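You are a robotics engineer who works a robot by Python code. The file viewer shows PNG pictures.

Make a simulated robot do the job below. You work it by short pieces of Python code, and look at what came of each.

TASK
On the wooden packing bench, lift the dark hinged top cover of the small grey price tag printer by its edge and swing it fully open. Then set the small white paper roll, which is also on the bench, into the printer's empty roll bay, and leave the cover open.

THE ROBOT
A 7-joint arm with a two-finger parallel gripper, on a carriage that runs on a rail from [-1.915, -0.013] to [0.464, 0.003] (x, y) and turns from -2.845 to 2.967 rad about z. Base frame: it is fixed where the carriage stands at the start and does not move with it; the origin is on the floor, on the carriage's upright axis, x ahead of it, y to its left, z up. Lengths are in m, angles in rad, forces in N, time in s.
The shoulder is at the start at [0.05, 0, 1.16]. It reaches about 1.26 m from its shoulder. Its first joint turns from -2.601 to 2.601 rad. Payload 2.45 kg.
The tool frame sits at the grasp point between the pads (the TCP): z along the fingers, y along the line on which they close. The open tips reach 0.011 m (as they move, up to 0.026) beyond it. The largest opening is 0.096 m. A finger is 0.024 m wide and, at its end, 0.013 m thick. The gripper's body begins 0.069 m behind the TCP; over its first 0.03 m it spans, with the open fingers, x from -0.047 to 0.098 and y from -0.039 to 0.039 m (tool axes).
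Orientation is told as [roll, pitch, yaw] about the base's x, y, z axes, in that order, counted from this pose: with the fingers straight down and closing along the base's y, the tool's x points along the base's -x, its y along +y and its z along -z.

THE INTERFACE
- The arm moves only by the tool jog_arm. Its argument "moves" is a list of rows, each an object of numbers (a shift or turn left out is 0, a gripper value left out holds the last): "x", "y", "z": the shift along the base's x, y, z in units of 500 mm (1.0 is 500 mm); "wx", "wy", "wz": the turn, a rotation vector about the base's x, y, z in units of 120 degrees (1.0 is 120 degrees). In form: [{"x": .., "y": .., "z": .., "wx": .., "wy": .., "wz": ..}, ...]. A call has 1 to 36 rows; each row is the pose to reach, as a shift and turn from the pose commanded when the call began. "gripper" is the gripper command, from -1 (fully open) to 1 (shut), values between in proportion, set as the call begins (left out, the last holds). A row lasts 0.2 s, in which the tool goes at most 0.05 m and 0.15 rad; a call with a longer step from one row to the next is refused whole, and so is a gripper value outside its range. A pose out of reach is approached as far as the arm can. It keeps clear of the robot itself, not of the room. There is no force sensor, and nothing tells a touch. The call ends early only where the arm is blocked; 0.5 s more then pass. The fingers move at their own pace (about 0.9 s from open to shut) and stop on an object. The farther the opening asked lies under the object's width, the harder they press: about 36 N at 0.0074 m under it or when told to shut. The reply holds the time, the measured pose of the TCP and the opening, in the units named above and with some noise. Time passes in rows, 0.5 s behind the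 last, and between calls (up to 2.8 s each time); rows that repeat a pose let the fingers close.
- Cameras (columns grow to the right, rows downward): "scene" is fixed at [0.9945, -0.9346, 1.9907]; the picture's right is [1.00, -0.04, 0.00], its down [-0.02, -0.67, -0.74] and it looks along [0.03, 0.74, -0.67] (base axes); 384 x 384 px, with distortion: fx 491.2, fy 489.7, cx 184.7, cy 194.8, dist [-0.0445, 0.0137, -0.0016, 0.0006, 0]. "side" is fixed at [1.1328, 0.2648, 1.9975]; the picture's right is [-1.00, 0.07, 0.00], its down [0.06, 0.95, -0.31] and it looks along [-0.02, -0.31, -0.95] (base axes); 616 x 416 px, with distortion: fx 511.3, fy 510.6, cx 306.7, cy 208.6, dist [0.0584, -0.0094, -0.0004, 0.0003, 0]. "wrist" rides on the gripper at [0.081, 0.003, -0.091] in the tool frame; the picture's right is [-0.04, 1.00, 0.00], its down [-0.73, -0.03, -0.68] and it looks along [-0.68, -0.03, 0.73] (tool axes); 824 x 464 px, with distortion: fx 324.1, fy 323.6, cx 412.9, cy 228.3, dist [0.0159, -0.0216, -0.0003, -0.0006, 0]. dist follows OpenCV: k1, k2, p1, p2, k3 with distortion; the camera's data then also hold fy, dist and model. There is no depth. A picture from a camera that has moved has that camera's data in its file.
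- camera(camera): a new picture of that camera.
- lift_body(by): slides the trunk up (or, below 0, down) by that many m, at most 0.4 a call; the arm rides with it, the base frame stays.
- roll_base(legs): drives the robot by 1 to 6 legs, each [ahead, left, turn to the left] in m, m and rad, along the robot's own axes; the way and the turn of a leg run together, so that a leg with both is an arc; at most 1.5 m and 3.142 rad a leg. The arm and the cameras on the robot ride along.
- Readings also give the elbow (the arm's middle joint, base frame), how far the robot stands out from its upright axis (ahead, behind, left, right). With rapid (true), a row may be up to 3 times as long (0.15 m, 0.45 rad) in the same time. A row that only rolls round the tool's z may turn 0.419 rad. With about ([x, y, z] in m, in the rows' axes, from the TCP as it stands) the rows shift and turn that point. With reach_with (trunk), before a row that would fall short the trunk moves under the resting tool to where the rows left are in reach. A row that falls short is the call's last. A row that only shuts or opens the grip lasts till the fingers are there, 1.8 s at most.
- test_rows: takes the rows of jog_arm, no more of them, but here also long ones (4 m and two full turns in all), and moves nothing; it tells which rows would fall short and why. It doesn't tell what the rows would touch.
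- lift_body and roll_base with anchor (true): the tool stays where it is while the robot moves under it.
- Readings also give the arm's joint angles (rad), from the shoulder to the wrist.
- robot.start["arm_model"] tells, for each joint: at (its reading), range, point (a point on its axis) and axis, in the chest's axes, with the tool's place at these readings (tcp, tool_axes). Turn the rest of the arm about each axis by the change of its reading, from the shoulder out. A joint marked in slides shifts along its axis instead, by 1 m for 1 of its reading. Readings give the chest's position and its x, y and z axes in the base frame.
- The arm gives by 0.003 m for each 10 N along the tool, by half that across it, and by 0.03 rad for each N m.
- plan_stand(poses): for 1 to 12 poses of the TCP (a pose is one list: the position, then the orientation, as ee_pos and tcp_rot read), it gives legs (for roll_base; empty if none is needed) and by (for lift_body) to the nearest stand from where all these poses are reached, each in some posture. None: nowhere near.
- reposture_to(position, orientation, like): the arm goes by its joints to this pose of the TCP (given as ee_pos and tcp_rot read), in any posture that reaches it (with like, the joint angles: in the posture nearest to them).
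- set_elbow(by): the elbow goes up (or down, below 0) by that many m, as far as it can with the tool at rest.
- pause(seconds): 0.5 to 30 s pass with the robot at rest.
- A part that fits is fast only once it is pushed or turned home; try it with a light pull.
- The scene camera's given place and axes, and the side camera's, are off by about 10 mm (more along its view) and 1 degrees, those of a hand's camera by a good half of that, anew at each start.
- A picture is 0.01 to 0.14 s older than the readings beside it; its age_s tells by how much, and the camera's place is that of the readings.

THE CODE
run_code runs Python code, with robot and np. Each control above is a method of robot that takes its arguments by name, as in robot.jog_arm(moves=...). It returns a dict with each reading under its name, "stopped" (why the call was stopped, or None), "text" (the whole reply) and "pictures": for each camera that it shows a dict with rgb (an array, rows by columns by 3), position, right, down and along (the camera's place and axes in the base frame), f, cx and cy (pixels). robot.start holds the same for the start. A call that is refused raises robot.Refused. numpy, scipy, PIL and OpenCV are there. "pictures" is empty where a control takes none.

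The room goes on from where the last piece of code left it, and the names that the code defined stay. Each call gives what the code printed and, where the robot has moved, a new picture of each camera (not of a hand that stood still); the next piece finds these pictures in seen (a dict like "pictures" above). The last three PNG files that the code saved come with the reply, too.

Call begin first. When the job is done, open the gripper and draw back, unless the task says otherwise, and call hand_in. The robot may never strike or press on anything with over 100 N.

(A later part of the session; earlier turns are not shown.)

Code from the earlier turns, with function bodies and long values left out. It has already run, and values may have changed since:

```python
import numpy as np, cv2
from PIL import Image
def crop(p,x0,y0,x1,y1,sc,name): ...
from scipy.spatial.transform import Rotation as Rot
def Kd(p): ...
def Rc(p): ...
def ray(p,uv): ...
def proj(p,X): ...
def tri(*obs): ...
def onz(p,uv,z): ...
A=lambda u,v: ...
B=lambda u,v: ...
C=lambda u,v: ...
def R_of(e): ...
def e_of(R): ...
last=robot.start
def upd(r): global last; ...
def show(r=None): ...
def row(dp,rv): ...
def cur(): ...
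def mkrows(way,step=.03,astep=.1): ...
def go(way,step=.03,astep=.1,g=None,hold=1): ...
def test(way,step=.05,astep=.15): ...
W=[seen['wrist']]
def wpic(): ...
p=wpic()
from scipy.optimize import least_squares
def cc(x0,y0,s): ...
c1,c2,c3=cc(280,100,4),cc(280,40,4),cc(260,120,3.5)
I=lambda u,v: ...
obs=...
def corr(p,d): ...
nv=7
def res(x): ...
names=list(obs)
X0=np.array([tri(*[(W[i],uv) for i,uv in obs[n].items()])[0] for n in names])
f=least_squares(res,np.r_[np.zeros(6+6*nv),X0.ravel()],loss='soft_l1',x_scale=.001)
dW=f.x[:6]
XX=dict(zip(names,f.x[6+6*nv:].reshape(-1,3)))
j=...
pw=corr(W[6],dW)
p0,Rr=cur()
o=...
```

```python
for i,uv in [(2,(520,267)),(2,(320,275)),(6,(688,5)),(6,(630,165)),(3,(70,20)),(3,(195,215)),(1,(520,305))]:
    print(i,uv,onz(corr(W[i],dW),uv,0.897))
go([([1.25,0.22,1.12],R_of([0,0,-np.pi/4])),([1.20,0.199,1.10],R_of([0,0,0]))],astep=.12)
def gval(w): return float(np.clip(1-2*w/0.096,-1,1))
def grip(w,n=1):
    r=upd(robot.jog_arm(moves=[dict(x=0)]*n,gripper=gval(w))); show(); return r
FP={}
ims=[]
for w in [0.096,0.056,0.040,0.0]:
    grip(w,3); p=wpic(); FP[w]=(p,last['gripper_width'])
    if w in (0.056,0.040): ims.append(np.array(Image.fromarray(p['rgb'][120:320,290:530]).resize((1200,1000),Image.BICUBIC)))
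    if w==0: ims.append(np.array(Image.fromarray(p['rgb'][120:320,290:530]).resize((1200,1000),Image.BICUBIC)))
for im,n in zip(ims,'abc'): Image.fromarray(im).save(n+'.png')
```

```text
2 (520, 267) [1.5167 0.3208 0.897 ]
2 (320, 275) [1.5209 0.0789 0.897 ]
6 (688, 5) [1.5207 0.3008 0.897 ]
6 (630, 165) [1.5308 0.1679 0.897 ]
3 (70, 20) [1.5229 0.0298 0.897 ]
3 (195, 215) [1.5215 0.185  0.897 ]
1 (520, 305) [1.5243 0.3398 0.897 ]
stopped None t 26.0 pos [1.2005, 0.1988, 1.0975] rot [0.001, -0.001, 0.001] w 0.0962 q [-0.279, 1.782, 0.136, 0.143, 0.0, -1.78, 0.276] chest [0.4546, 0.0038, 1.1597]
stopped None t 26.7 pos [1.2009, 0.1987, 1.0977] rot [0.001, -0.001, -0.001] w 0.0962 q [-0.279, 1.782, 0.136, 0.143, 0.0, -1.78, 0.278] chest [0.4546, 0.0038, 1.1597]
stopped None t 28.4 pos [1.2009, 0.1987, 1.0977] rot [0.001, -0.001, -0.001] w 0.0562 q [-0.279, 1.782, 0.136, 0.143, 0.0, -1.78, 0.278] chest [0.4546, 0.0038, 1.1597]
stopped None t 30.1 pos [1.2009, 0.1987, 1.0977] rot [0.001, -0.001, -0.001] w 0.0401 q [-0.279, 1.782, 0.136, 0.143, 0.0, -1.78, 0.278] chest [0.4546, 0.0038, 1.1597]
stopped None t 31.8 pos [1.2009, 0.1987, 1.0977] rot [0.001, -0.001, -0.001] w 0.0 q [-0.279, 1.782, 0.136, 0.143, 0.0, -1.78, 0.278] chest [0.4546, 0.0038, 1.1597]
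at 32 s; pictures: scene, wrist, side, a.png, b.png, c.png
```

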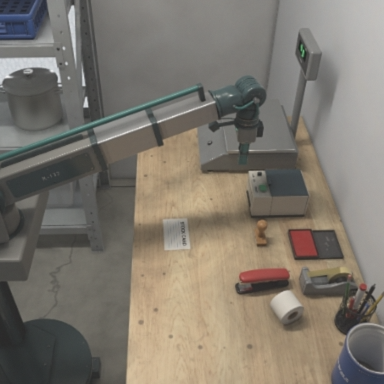

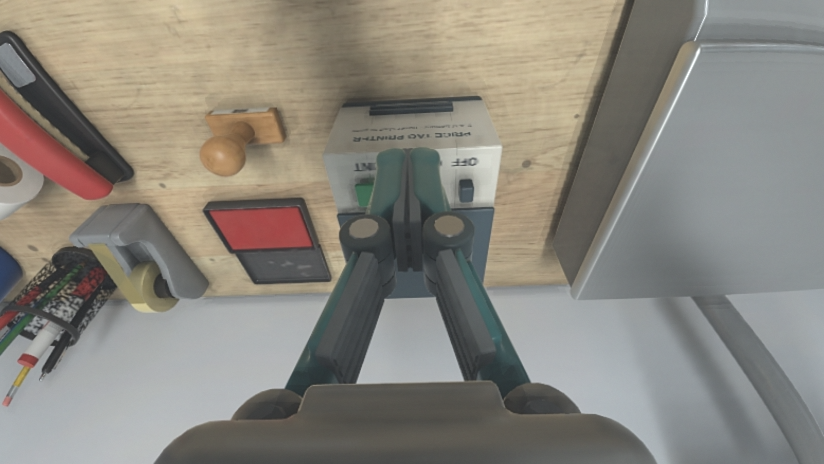

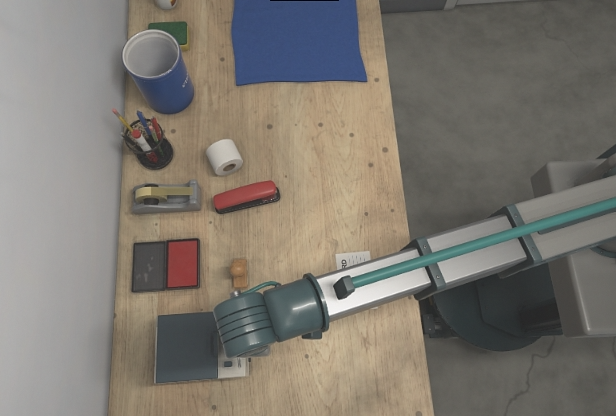

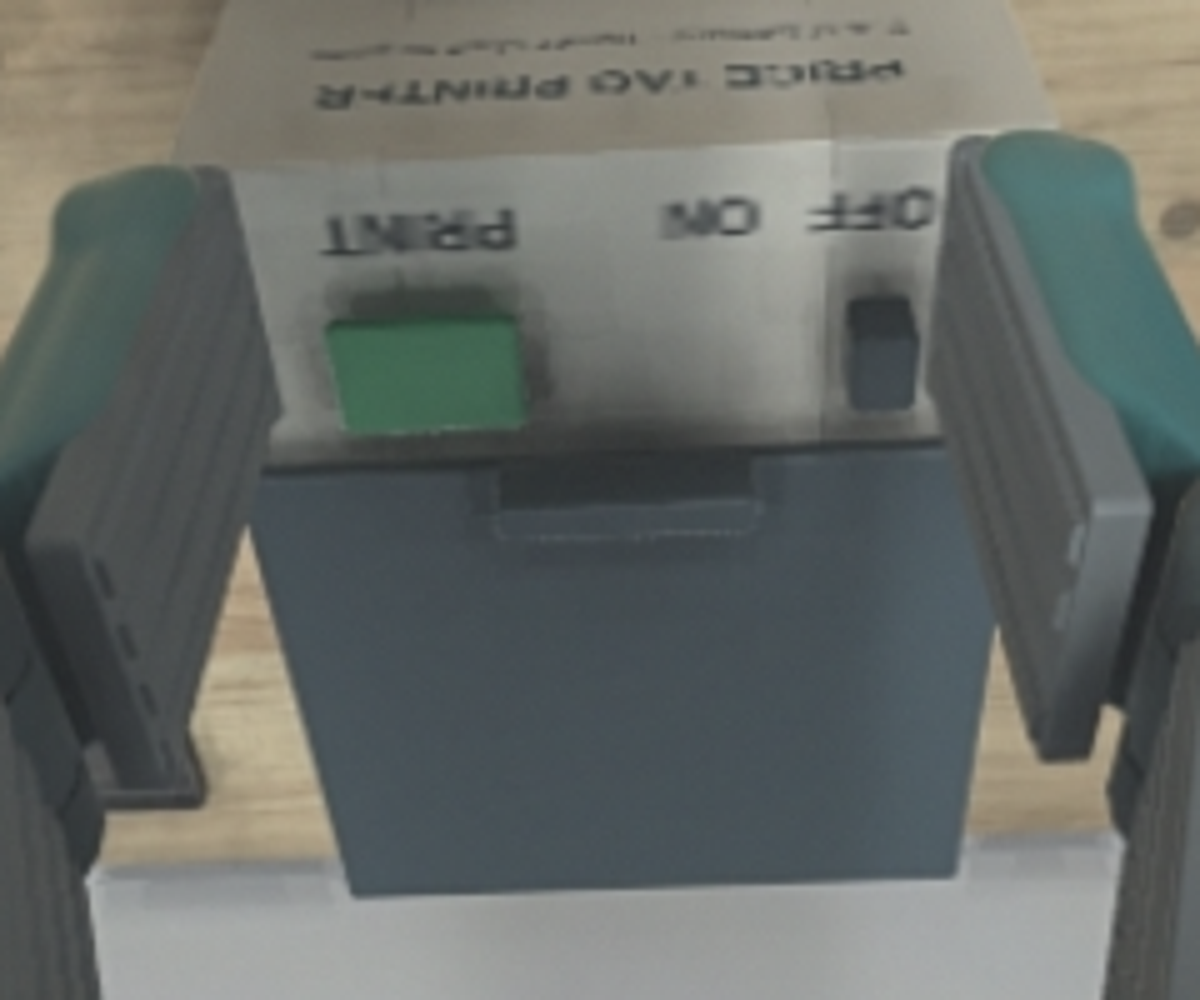

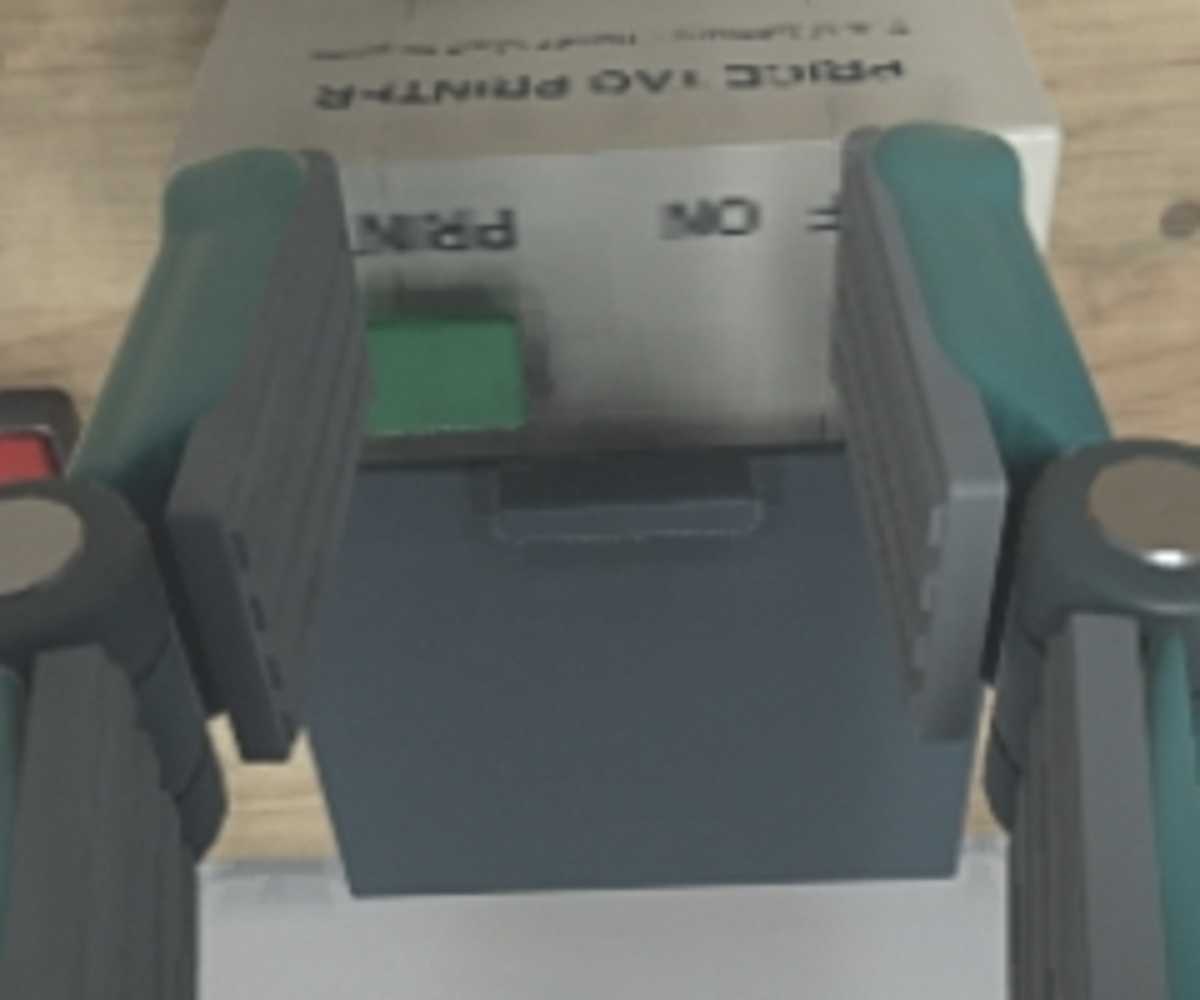

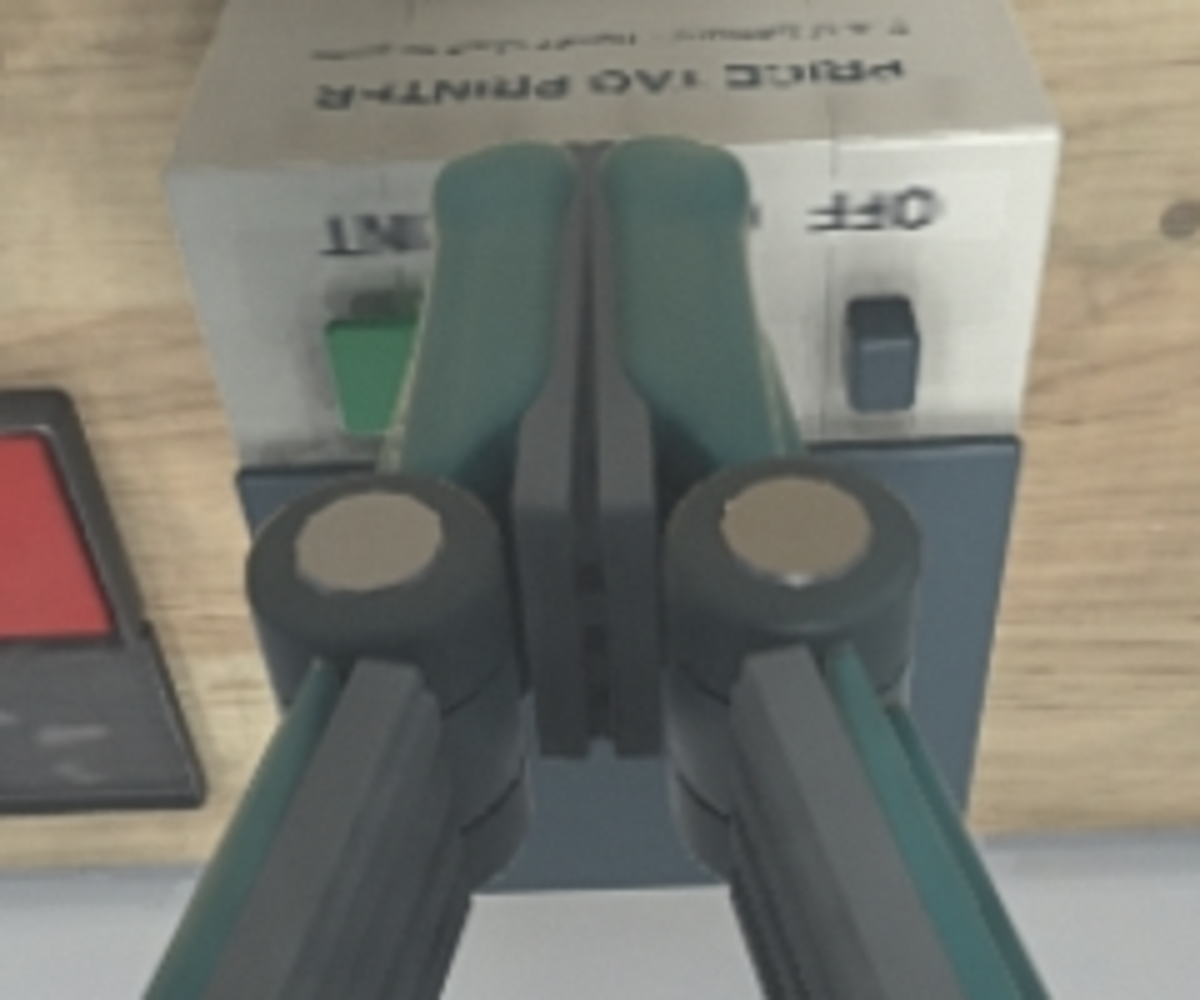

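```python
c5=cc(290,120,5)
pad={0.0962:[(274,174),(544,164),(293,222),(530,214)],
0.0562:[c5(228,168),c5(951,143),c5(284,412),c5(925,385)],
0.0401:[c5(333,153),c5(845,135),c5(374,392),c5(828,372)],
0.0:[c5(589,143),c5(589,143)]}
p0,Rr=cur(); pn=dict(W[-1]); pn['position']=Rr.T@(W[-1]['position']-p0)
for k in ('right','down','along'): pn[k]=Rr.T@W[-1][k]
print(pn['position'],pn['along'],pn['right'])
def res2(x):
    r=res(x[:-5]); q=corr(pn,x[:6]); a=x[-5]; out=[]
    for (w,uvs),z in zip(pad.items(),x[-4:]):
        pts=np.array([[a,-w/2,z],[a,w/2,z],[-a,-w/2,z],[-a,w/2,z]])[:len(uvs)]
        out.append(((proj(q,pts)-np.array(uvs))/0.8).ravel())
    return np.concatenate([r]+out+[[(x[-4]-.0105)/.001,(x[-1]-.0255)/.001,(a-.0115)/.001]])
f2=least_squares(res2,np.r_[f.x,.012,.011,.02,.023,.026],loss='soft_l1',x_scale=.001)
dW=f2.x[:6]; print(dW,f2.x[-5:],np.sqrt(np.mean(f2.fun**2)),f2.fun[-31:])
XX=dict(zip(names,f2.x[6+6*nv:-5].reshape(-1,3)))
for n in names: print(n,XX[n])
print(corr(pn,dW)['position'])
```

```text
[ 0.0806  0.0042 -0.0914] [-0.6795 -0.0285  0.7332] [-0.0405  0.9991  0.0013]
[ 0.0002  0.0025  0.0055 -0.0008  0.0048  0.0044] [0.0117 0.0105 0.0233 0.0254 0.0255] 0.6438983266193992 [-0.2979 -0.0505 -1.559  -0.0383 -0.2369  0.2707 -0.9489  0.3011 -0.1759
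  0.5871  0.5832 -0.1298 -0.4865 -1.0809  0.2383  0.0233  0.1661  0.1143
  0.143  -0.3202  0.5098 -0.3772  0.6559  0.6151 -0.0601 -0.0082 -0.0601
 -0.0082 -0.0253 -0.0234  0.1972]
cFm [1.2889 0.1373 0.9921]
cFp [1.2879 0.26   0.9926]
cRm [1.4034 0.1379 0.9916]
cRp [1.4017 0.2611 0.9922]
tFm [1.2867 0.1792 1.0044]
tFp [1.2864 0.2177 1.0046]
tRm [1.2934 0.1793 1.0044]
tRp [1.2931 0.2177 1.0049]
gFm [1.2584 0.1567 0.995 ]
gFp [1.258  0.1844 0.9956]
gRm [1.2779 0.1566 0.9957]
gRp [1.2775 0.184  0.9962]
bFm [1.2377 0.1371 0.9871]
bFp [1.2363 0.2595 0.9873]
knot1 [1.3097 0.314  0.8961]
inkA [1.3416 0.0735 0.8996]
inkB [ 1.3429 -0.0351  0.9096]
[ 0.075   0.0041 -0.089 ]
at 32 s; pictures: none, as the robot has not moved
```

```python
yawP=0.009
def Rp(deg): return R_of([0,np.deg2rad(deg),yawP])
corner_t=np.array([0.012,0,0.0255])
Cg=np.array([1.2925,0.1985,0.9952])
Rg=Rp(-50)
pg=Cg-Rg@corner_t; print(pg)
grip(0.056)
test([(pg+[-0.02,0,0.05],Rg),(pg,Rg),([1.33,0.199,1.10],Rp(-20)),([1.44,0.2,1.125],Rp(-3))])
go([(pg+[-0.02,0,0.05],Rg),(pg+[-0.005,0,0.02],Rg)],step=.015,astep=.08)
def overlay(p,pts,box,s,name,flip=True):
    x0,y0,x1,y1=box
    im=np.array(Image.fromarray(p['rgb'][y0:y1,x0:x1]).resize((int((x1-x0)*s),int((y1-y0)*s)),Image.BICUBIC))
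    if len(pts):
        for u,v in proj(p,pts):
            cv2.circle(im,(int(round((u-x0+.5)*s-.5)),int(round((v-y0+.5)*s-.5))),3,(255,0,0),-1)
    Image.fromarray(im).save(name)
p=corr(wpic(),dW)
overlay(p,[XX[n] for n in names[:14]],(280,100,550,300),4.5,'a.png')
```

```text
[1.2807 0.1984 1.0208]
stopped None t 33.4 pos [1.2009, 0.1987, 1.0977] rot [0.001, -0.001, -0.001] w 0.0562 q [-0.279, 1.782, 0.136, 0.143, 0.0, -1.78, 0.278] chest [0.4546, 0.0038, 1.1597]
every row is in reach
stopped None t 36.7 pos [1.2755, 0.1992, 1.0437] rot [-0.002, -0.873, 0.011] w 0.0562 q [-0.316, 1.606, 0.086, 0.091, -0.335, -0.784, 0.44] chest [0.4546, 0.0037, 1.1597]
at 37 s; pictures: scene, wrist, side, a.png
```

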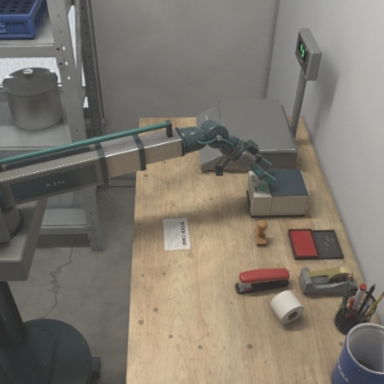

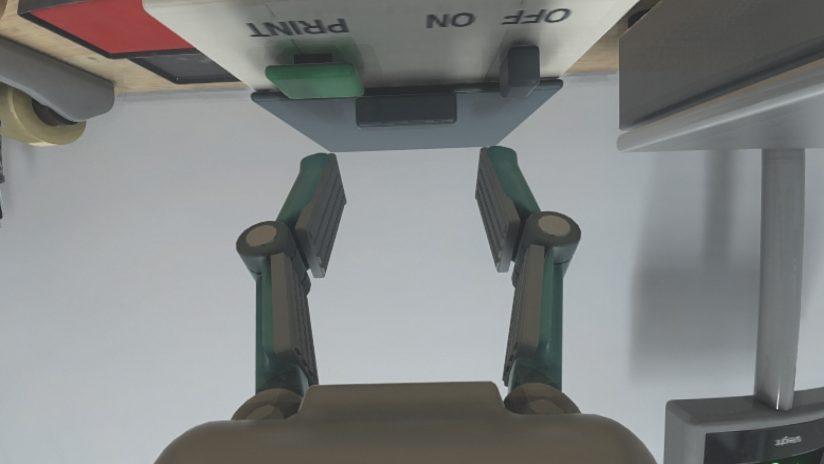

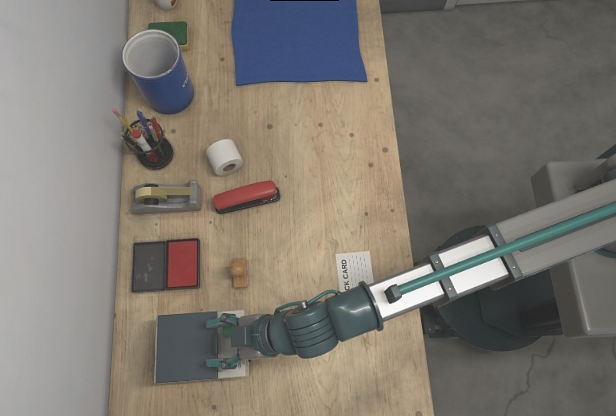

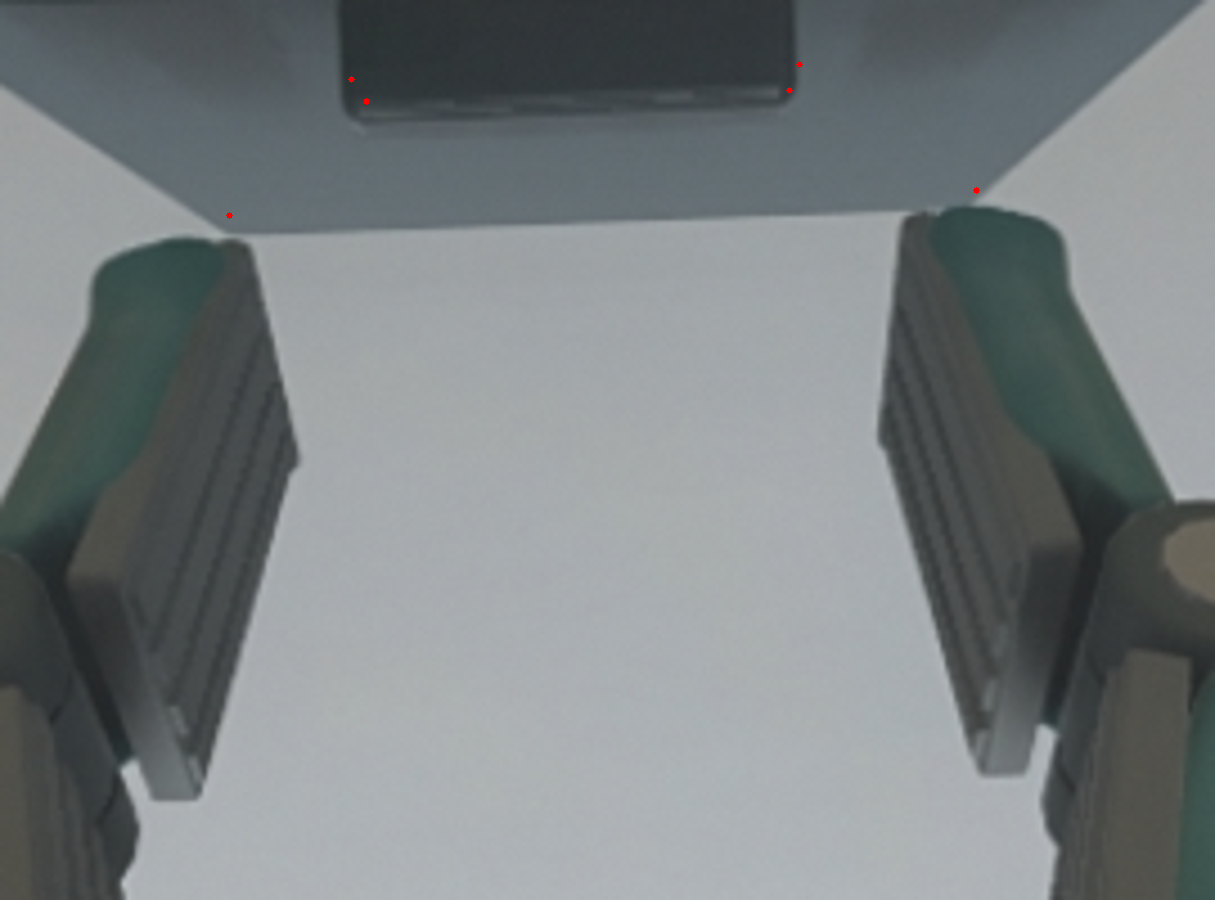

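```python
print(len(W))
overlay(W[-1],[],(240,30,580,170),4,'a.png')
```

```text
12
at 37 s; pictures: a.png
```

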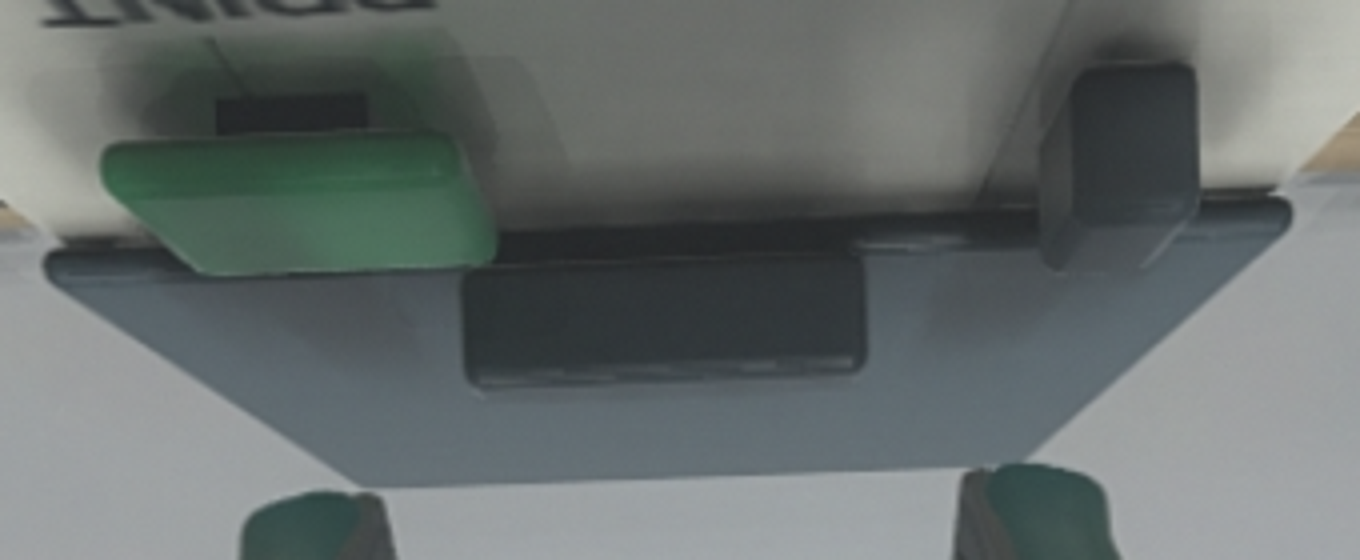

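```python
c7=cc(240,30,4)
Wv=W[:7]+[W[11]]
for n,uv in dict(cFm=(46,280),cFp=(1292,226),cRm=(362,488),cRp=(1020,466),tFm=(466,385),tFp=(864,371),tRm=(481,399),tRp=(852,385),gFm=(106,194),gFp=(460,182),gRm=(198,274),gRp=(495,264)).items():
    obs[n][7]=c7(*uv)
nv=8
def res(x):
    d=x[:6]; e=x[6:6+6*nv].reshape(nv,6); X=x[6+6*nv:].reshape(-1,3)
    Q=[corr(corr(Wv[i],d),e[i]) for i in range(nv)]
    r=[(proj(Q[i],X[k])[0]-uv)/0.8 for k,n in enumerate(names) for i,uv in obs[n].items()]
    return np.concatenate(r+[d[:3]/.005,d[3:]/.01,(e[:,:3]/.0006).ravel(),(e[:,3:]/.002).ravel()])
x0=np.r_[dW,np.zeros(6*nv),np.array([XX[n] for n in names]).ravel(),f2.x[-5:]]
f3=least_squares(res2,x0,loss='soft_l1',x_scale=.001)
dW=f3.x[:6]; print(dW,f3.x[-5:],np.sqrt(np.mean(f3.fun**2)),f3.x[6:6+6*nv].reshape(nv,6))
XX=dict(zip(names,f3.x[6+6*nv:-5].reshape(-1,3)))
for n in names: print(n,XX[n])
print(corr(pn,dW)['position'])
overlay(corr(W[-1],dW),[XX[n] for n in names[:14]],(240,30,580,170),4,'a.png')
```

```text
[ 0.0004  0.0028  0.0047 -0.0028  0.0035  0.0049] [0.0117 0.0096 0.0224 0.0244 0.0247] 0.7351864547265836 [[ 0.      0.0001  0.0002 -0.0005 -0.0022  0.0004]
 [ 0.0003  0.0004  0.0001 -0.0007  0.0006  0.0004]
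 [-0.0008  0.0002 -0.     -0.0007 -0.0006 -0.0014]
 [ 0.001  -0.0001 -0.      0.0036  0.0017  0.0012]
 [ 0.0002 -0.     -0.0001 -0.0007  0.0012 -0.0003]
 [ 0.0001  0.0002 -0.     -0.0009  0.0006 -0.0014]
 [ 0.0005  0.0002 -0.0001  0.001   0.0003  0.0002]
 [ 0.0003 -0.0019 -0.0005  0.0003  0.0001  0.0016]]
cFm [1.2888 0.1371 0.9937]
cFp [1.288  0.2598 0.9938]
cRm [1.4033 0.1376 0.9934]
cRp [1.4017 0.2607 0.9939]
tFm [1.2866 0.1789 1.006 ]
tFp [1.2864 0.2175 1.0062]
tRm [1.2933 0.179  1.0059]
tRp [1.2931 0.2173 1.0061]
gFm [1.2583 0.1569 0.998 ]
gFp [1.258  0.1842 0.9982]
gRm [1.2778 0.1564 0.9975]
gRp [1.2775 0.1836 0.9978]
bFm [1.2377 0.1369 0.9887]
bFp [1.2364 0.2592 0.9888]
knot1 [1.31   0.3134 0.8976]
inkA [1.3413 0.0736 0.9021]
inkB [ 1.3423 -0.034   0.9128]
[ 0.0753  0.0043 -0.0899]
at 37 s; pictures: a.png
```

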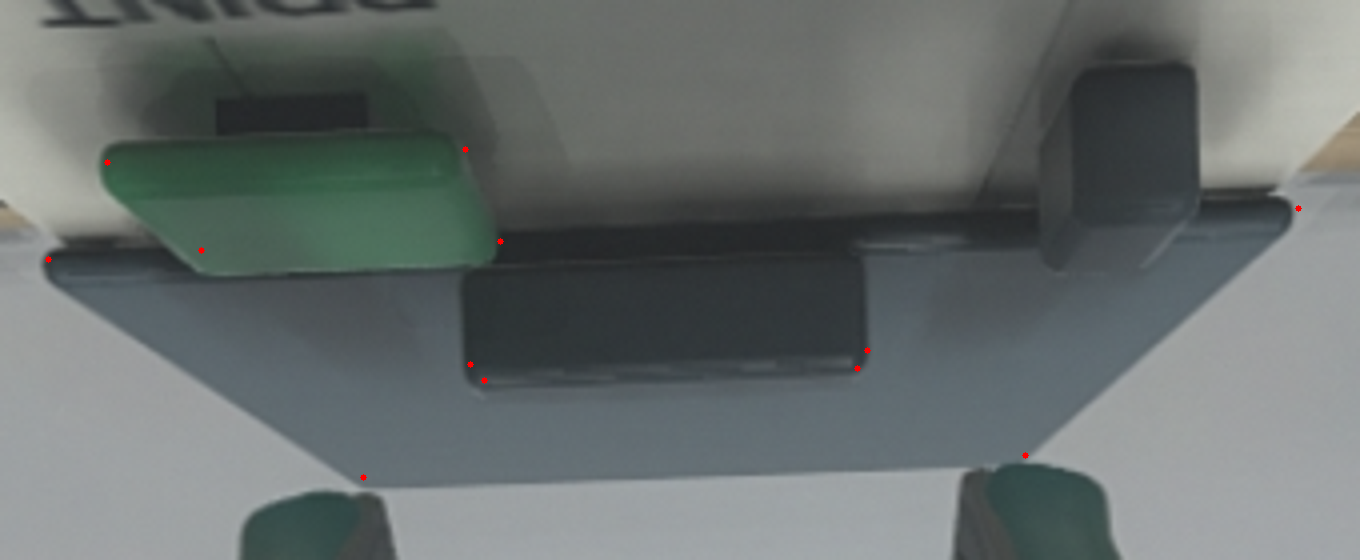

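```python
def wpic():
    upd(robot.pause(seconds=.5))
    p=robot.camera(camera='wrist')['pictures']['wrist']; W.append(p); return p
wpic(); show()
Cg=np.array([1.2925,0.1983,0.9980]); pg=Cg-Rg@np.array([0.012,0,0.0247]); print(pg)
go([(pg+[0,0,0.004],Rg)],step=.005,astep=.08)
p=corr(wpic(),dW); show()
overlay(p,[XX[n] for n in names[:14]],(240,60,580,260),4,'a.png')
```

```text
stopped None t 37.7 pos [1.2754, 0.1992, 1.0434] rot [-0.003, -0.872, 0.01] w 0.0562 q [-0.316, 1.606, 0.086, 0.091, -0.333, -0.784, 0.438] chest [0.4546, 0.0038, 1.1597]
[1.2813 0.1982 1.0231]
stopped None t 39.3 pos [1.2807, 0.198, 1.0255] rot [-0.003, -0.872, 0.01] w 0.0562 q [-0.312, 1.578, 0.087, 0.093, -0.34, -0.756, 0.447] chest [0.4546, 0.0038, 1.1597]
stopped None t 39.8 pos [1.2806, 0.1981, 1.0253] rot [-0.003, -0.872, 0.01] w 0.0562 q [-0.312, 1.578, 0.087, 0.093, -0.34, -0.756, 0.447] chest [0.4546, 0.0037, 1.1597]
at 40 s; pictures: scene, wrist, side, a.png
```

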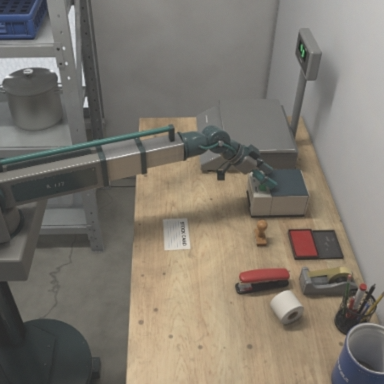

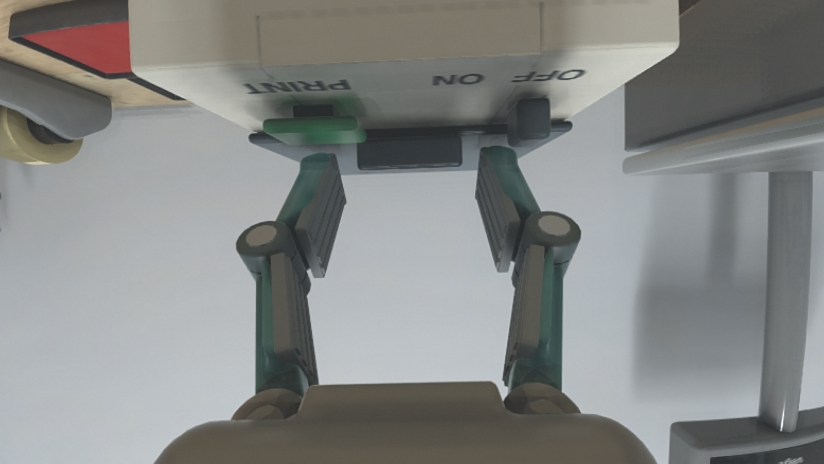

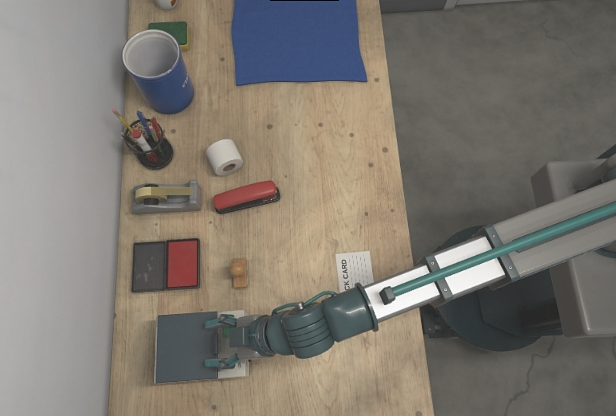

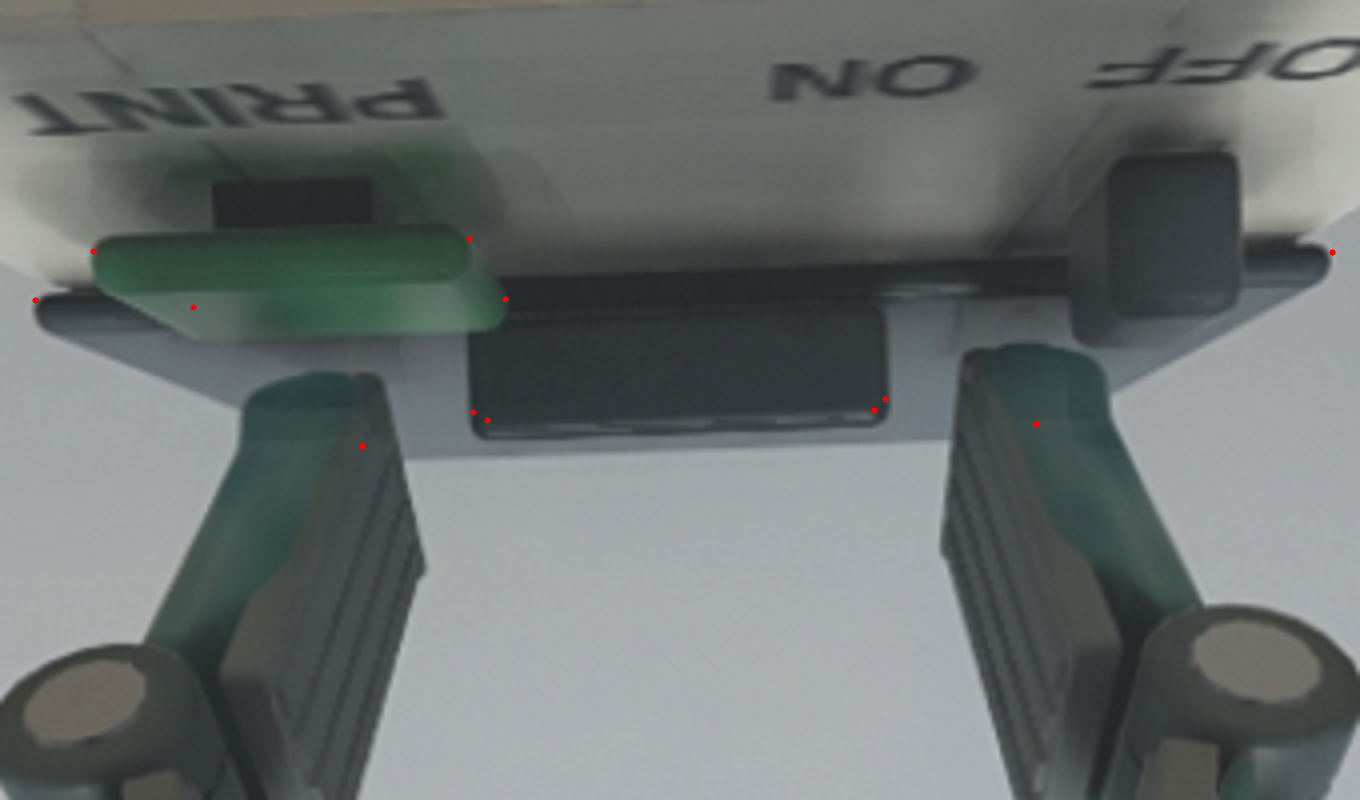

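```python
p0,Rr=cur()
go([(p0+[0.0008,0.0004,-0.0008],Rr)],step=.005)
grip(0.046,2)
grip(0.036,3)
p=corr(wpic(),dW); show()
overlay(p,[],(240,60,580,260),4,'a.png')
```

```text
stopped None t 40.3 pos [1.2822, 0.1983, 1.0237] rot [-0.003, -0.872, 0.01] w 0.0562 q [-0.312, 1.578, 0.089, 0.094, -0.34, -0.757, 0.449] chest [0.4547, 0.0038, 1.1597]
stopped None t 41.3 pos [1.2822, 0.1983, 1.0237] rot [-0.003, -0.872, 0.01] w 0.0459 q [-0.312, 1.578, 0.089, 0.094, -0.34, -0.757, 0.449] chest [0.4546, 0.0038, 1.1597]
stopped None t 42.5 pos [1.2822, 0.1982, 1.0238] rot [-0.003, -0.872, 0.01] w 0.0401 q [-0.312, 1.578, 0.089, 0.094, -0.34, -0.756, 0.447] chest [0.4546, 0.0037, 1.1597]
stopped None t 43.0 pos [1.2822, 0.1982, 1.0238] rot [-0.003, -0.872, 0.01] w 0.0401 q [-0.312, 1.578, 0.089, 0.094, -0.34, -0.756, 0.447] chest [0.4546, 0.0037, 1.1597]
at 43 s; pictures: scene, wrist, side, a.png
```

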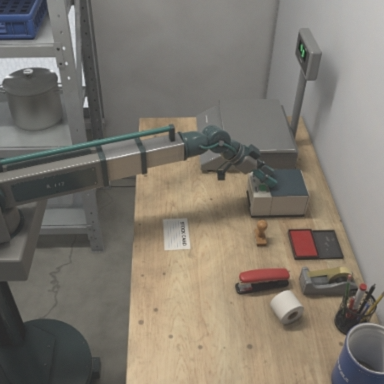

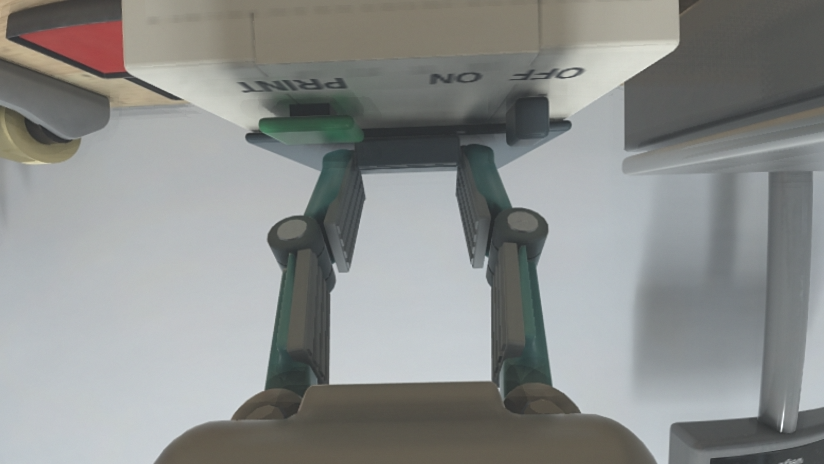

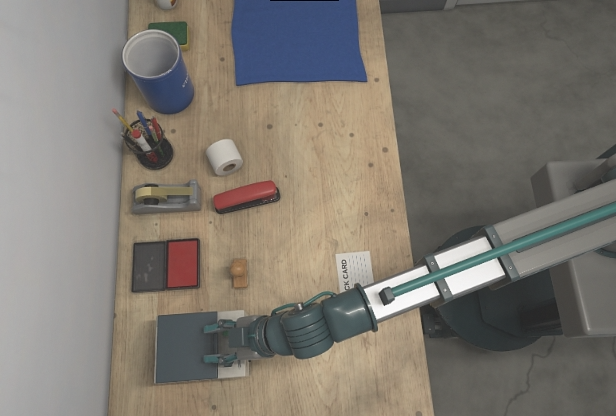

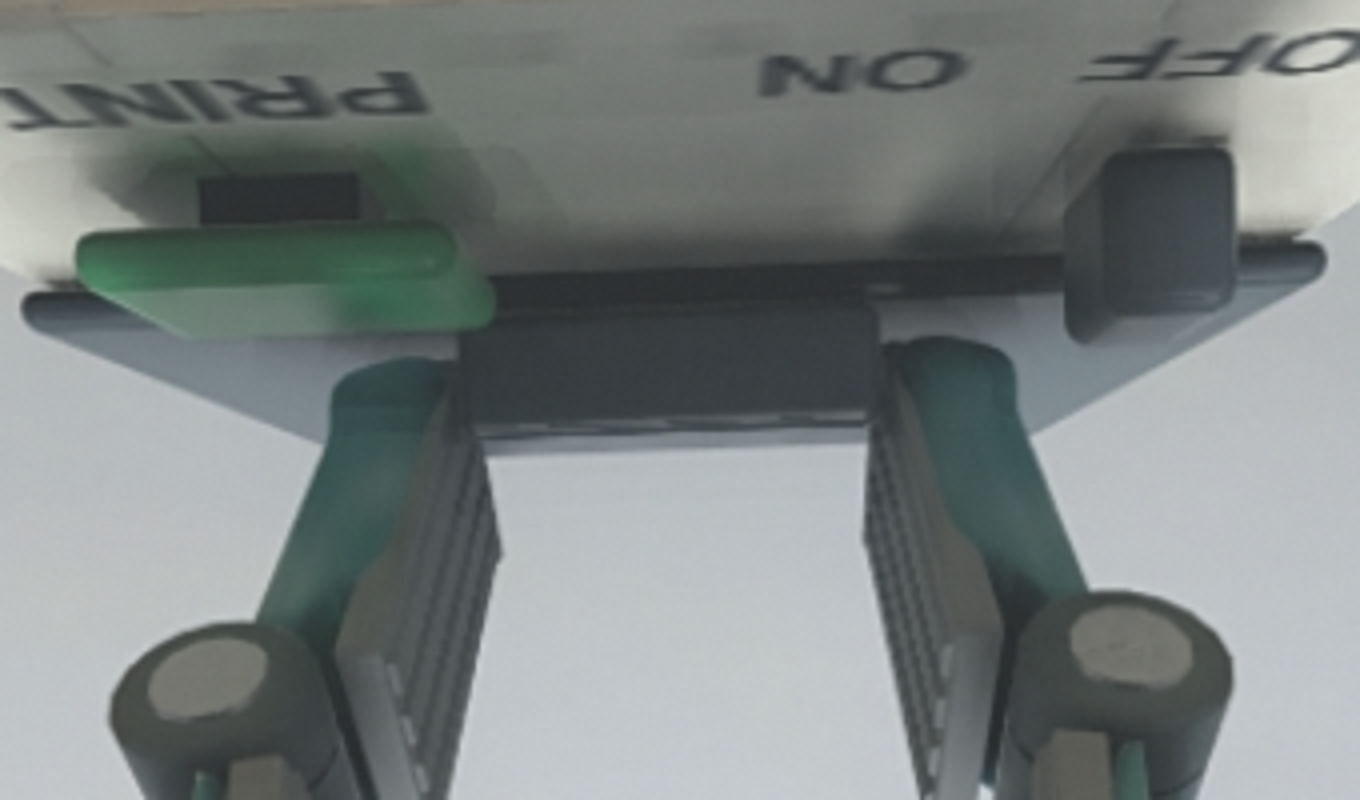

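```python
pG,RG=cur()
piv0=np.array([1.2905,0.1983,1.0035]); piv_t=RG.T@(piv0-pG)
H=np.array([1.403,0.1993,0.9915]); hax=np.array([-np.sin(yawP),np.cos(yawP),0])
def Rh(deg): return Rot.from_rotvec(hax*np.deg2rad(deg)).as_matrix()
def arcpose(th,tool):
    pv=H+Rh(th)@(piv0-H); R=Rh(tool)@RG
    return pv-R@piv_t,R
def pics():
    return {c:robot.camera(camera=c)['pictures'][c] for c in ('scene','side')}
go([arcpose(t,t) for t in np.arange(2,21,2)],step=.02)
p=corr(wpic(),dW); show()
overlay(p,[XX[n] for n in names[8:14]],(200,0,620,260),3,'a.png')
S=pics(); crop(S['scene'],220,120,340,230,8,'b.png')
```

```text
stopped None t 45.5 pos [1.2992, 0.2, 1.0649] rot [0.001, -0.521, 0.011] w 0.0401 q [-0.281, 1.698, 0.127, 0.133, -0.141, -1.196, 0.284] chest [0.4544, 0.0039, 1.1597]
stopped None t 46.0 pos [1.2992, 0.2, 1.0649] rot [0.002, -0.521, 0.011] w 0.0401 q [-0.279, 1.7, 0.127, 0.133, -0.141, -1.196, 0.284] chest [0.4544, 0.0039, 1.1597]
at 46 s; pictures: scene, wrist, side, a.png, b.png
```

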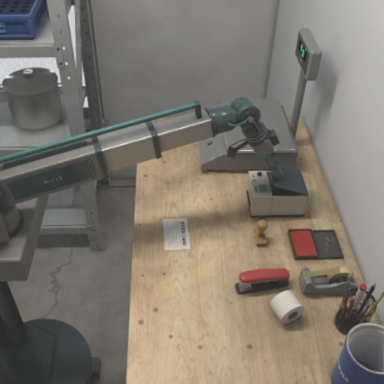

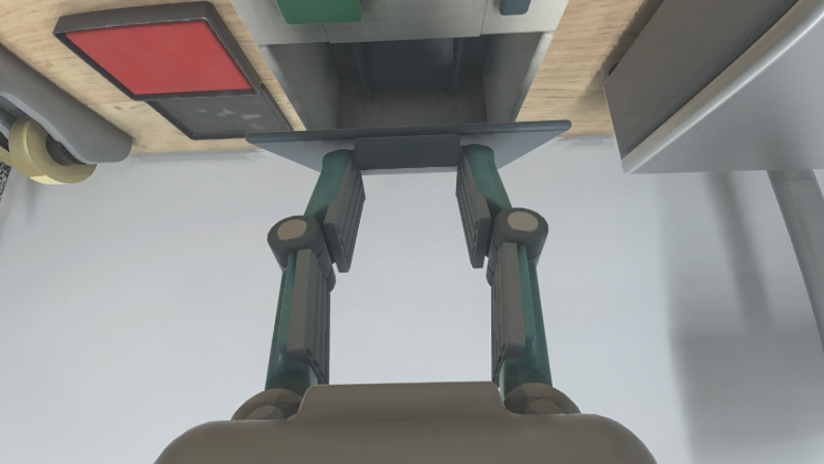

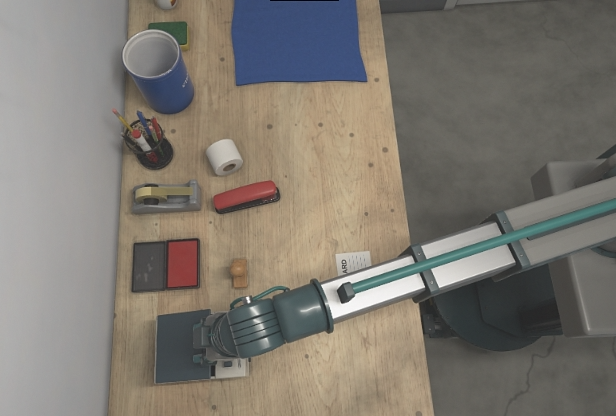

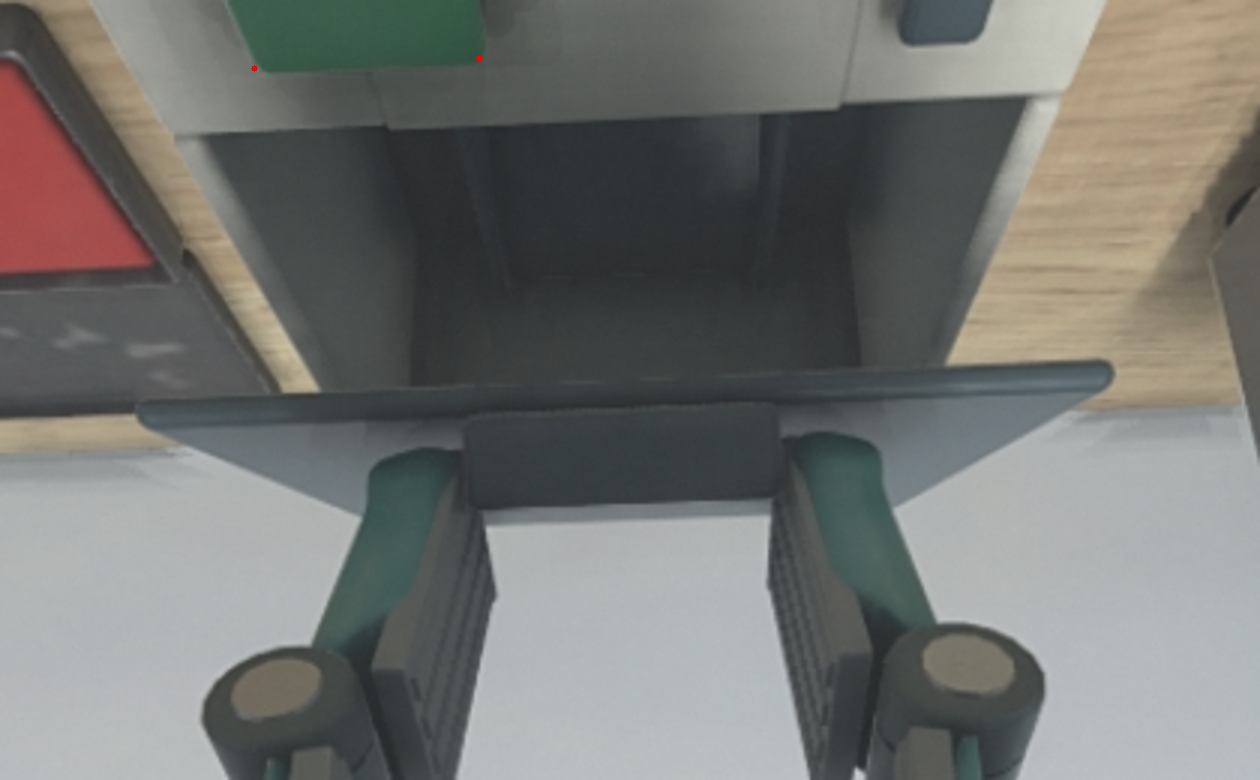

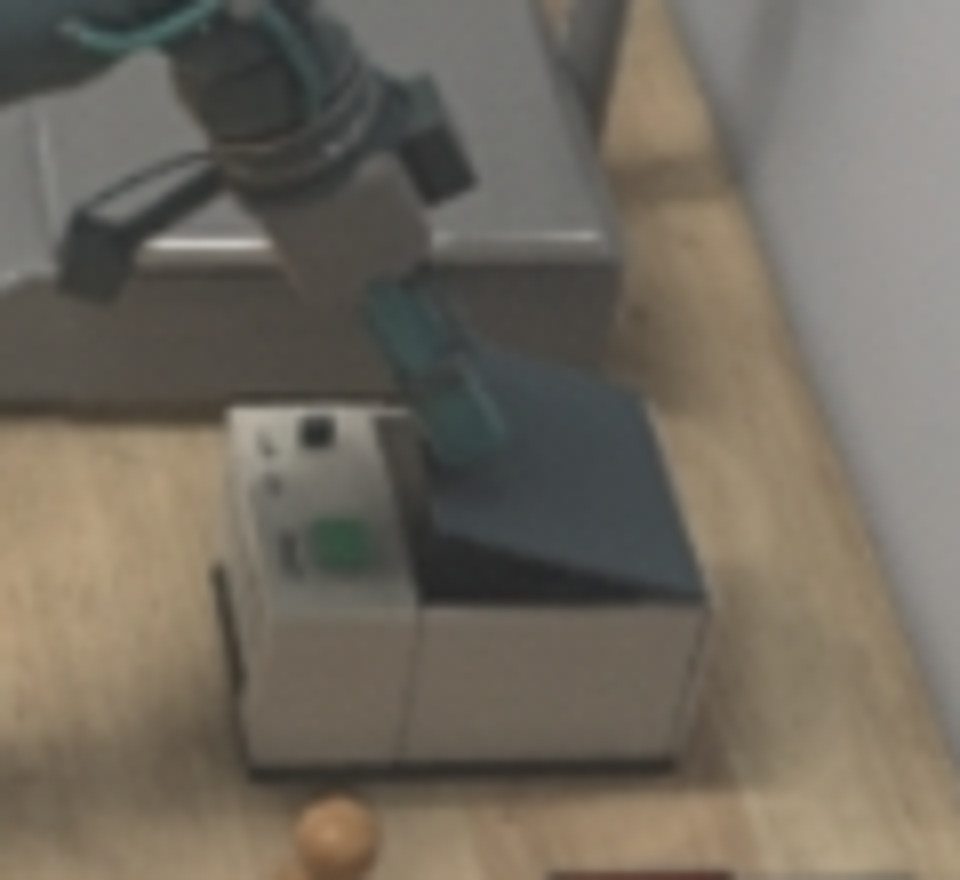

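```python
go([arcpose(t,min(t,40)) for t in np.arange(22.5,55.1,2.5)],step=.02)
p=corr(wpic(),dW); show()
overlay(p,[XX[n] for n in names[8:14]],(200,0,620,260),3,'a.png')
S=pics(); crop(S['scene'],220,120,340,230,8,'b.png')
```

```text
stopped None t 49.3 pos [1.3516, 0.1996, 1.1156] rot [-0.001, -0.173, 0.007] w 0.0401 q [-0.241, 1.768, 0.194, 0.199, -0.042, -1.6, 0.223] chest [0.4522, 0.0028, 1.1602]
stopped None t 49.8 pos [1.3519, 0.1996, 1.1157] rot [-0.001, -0.173, 0.007] w 0.0401 q [-0.241, 1.768, 0.194, 0.199, -0.042, -1.599, 0.223] chest [0.4522, 0.0028, 1.1602]
at 50 s; pictures: scene, wrist, side, a.png, b.png
```

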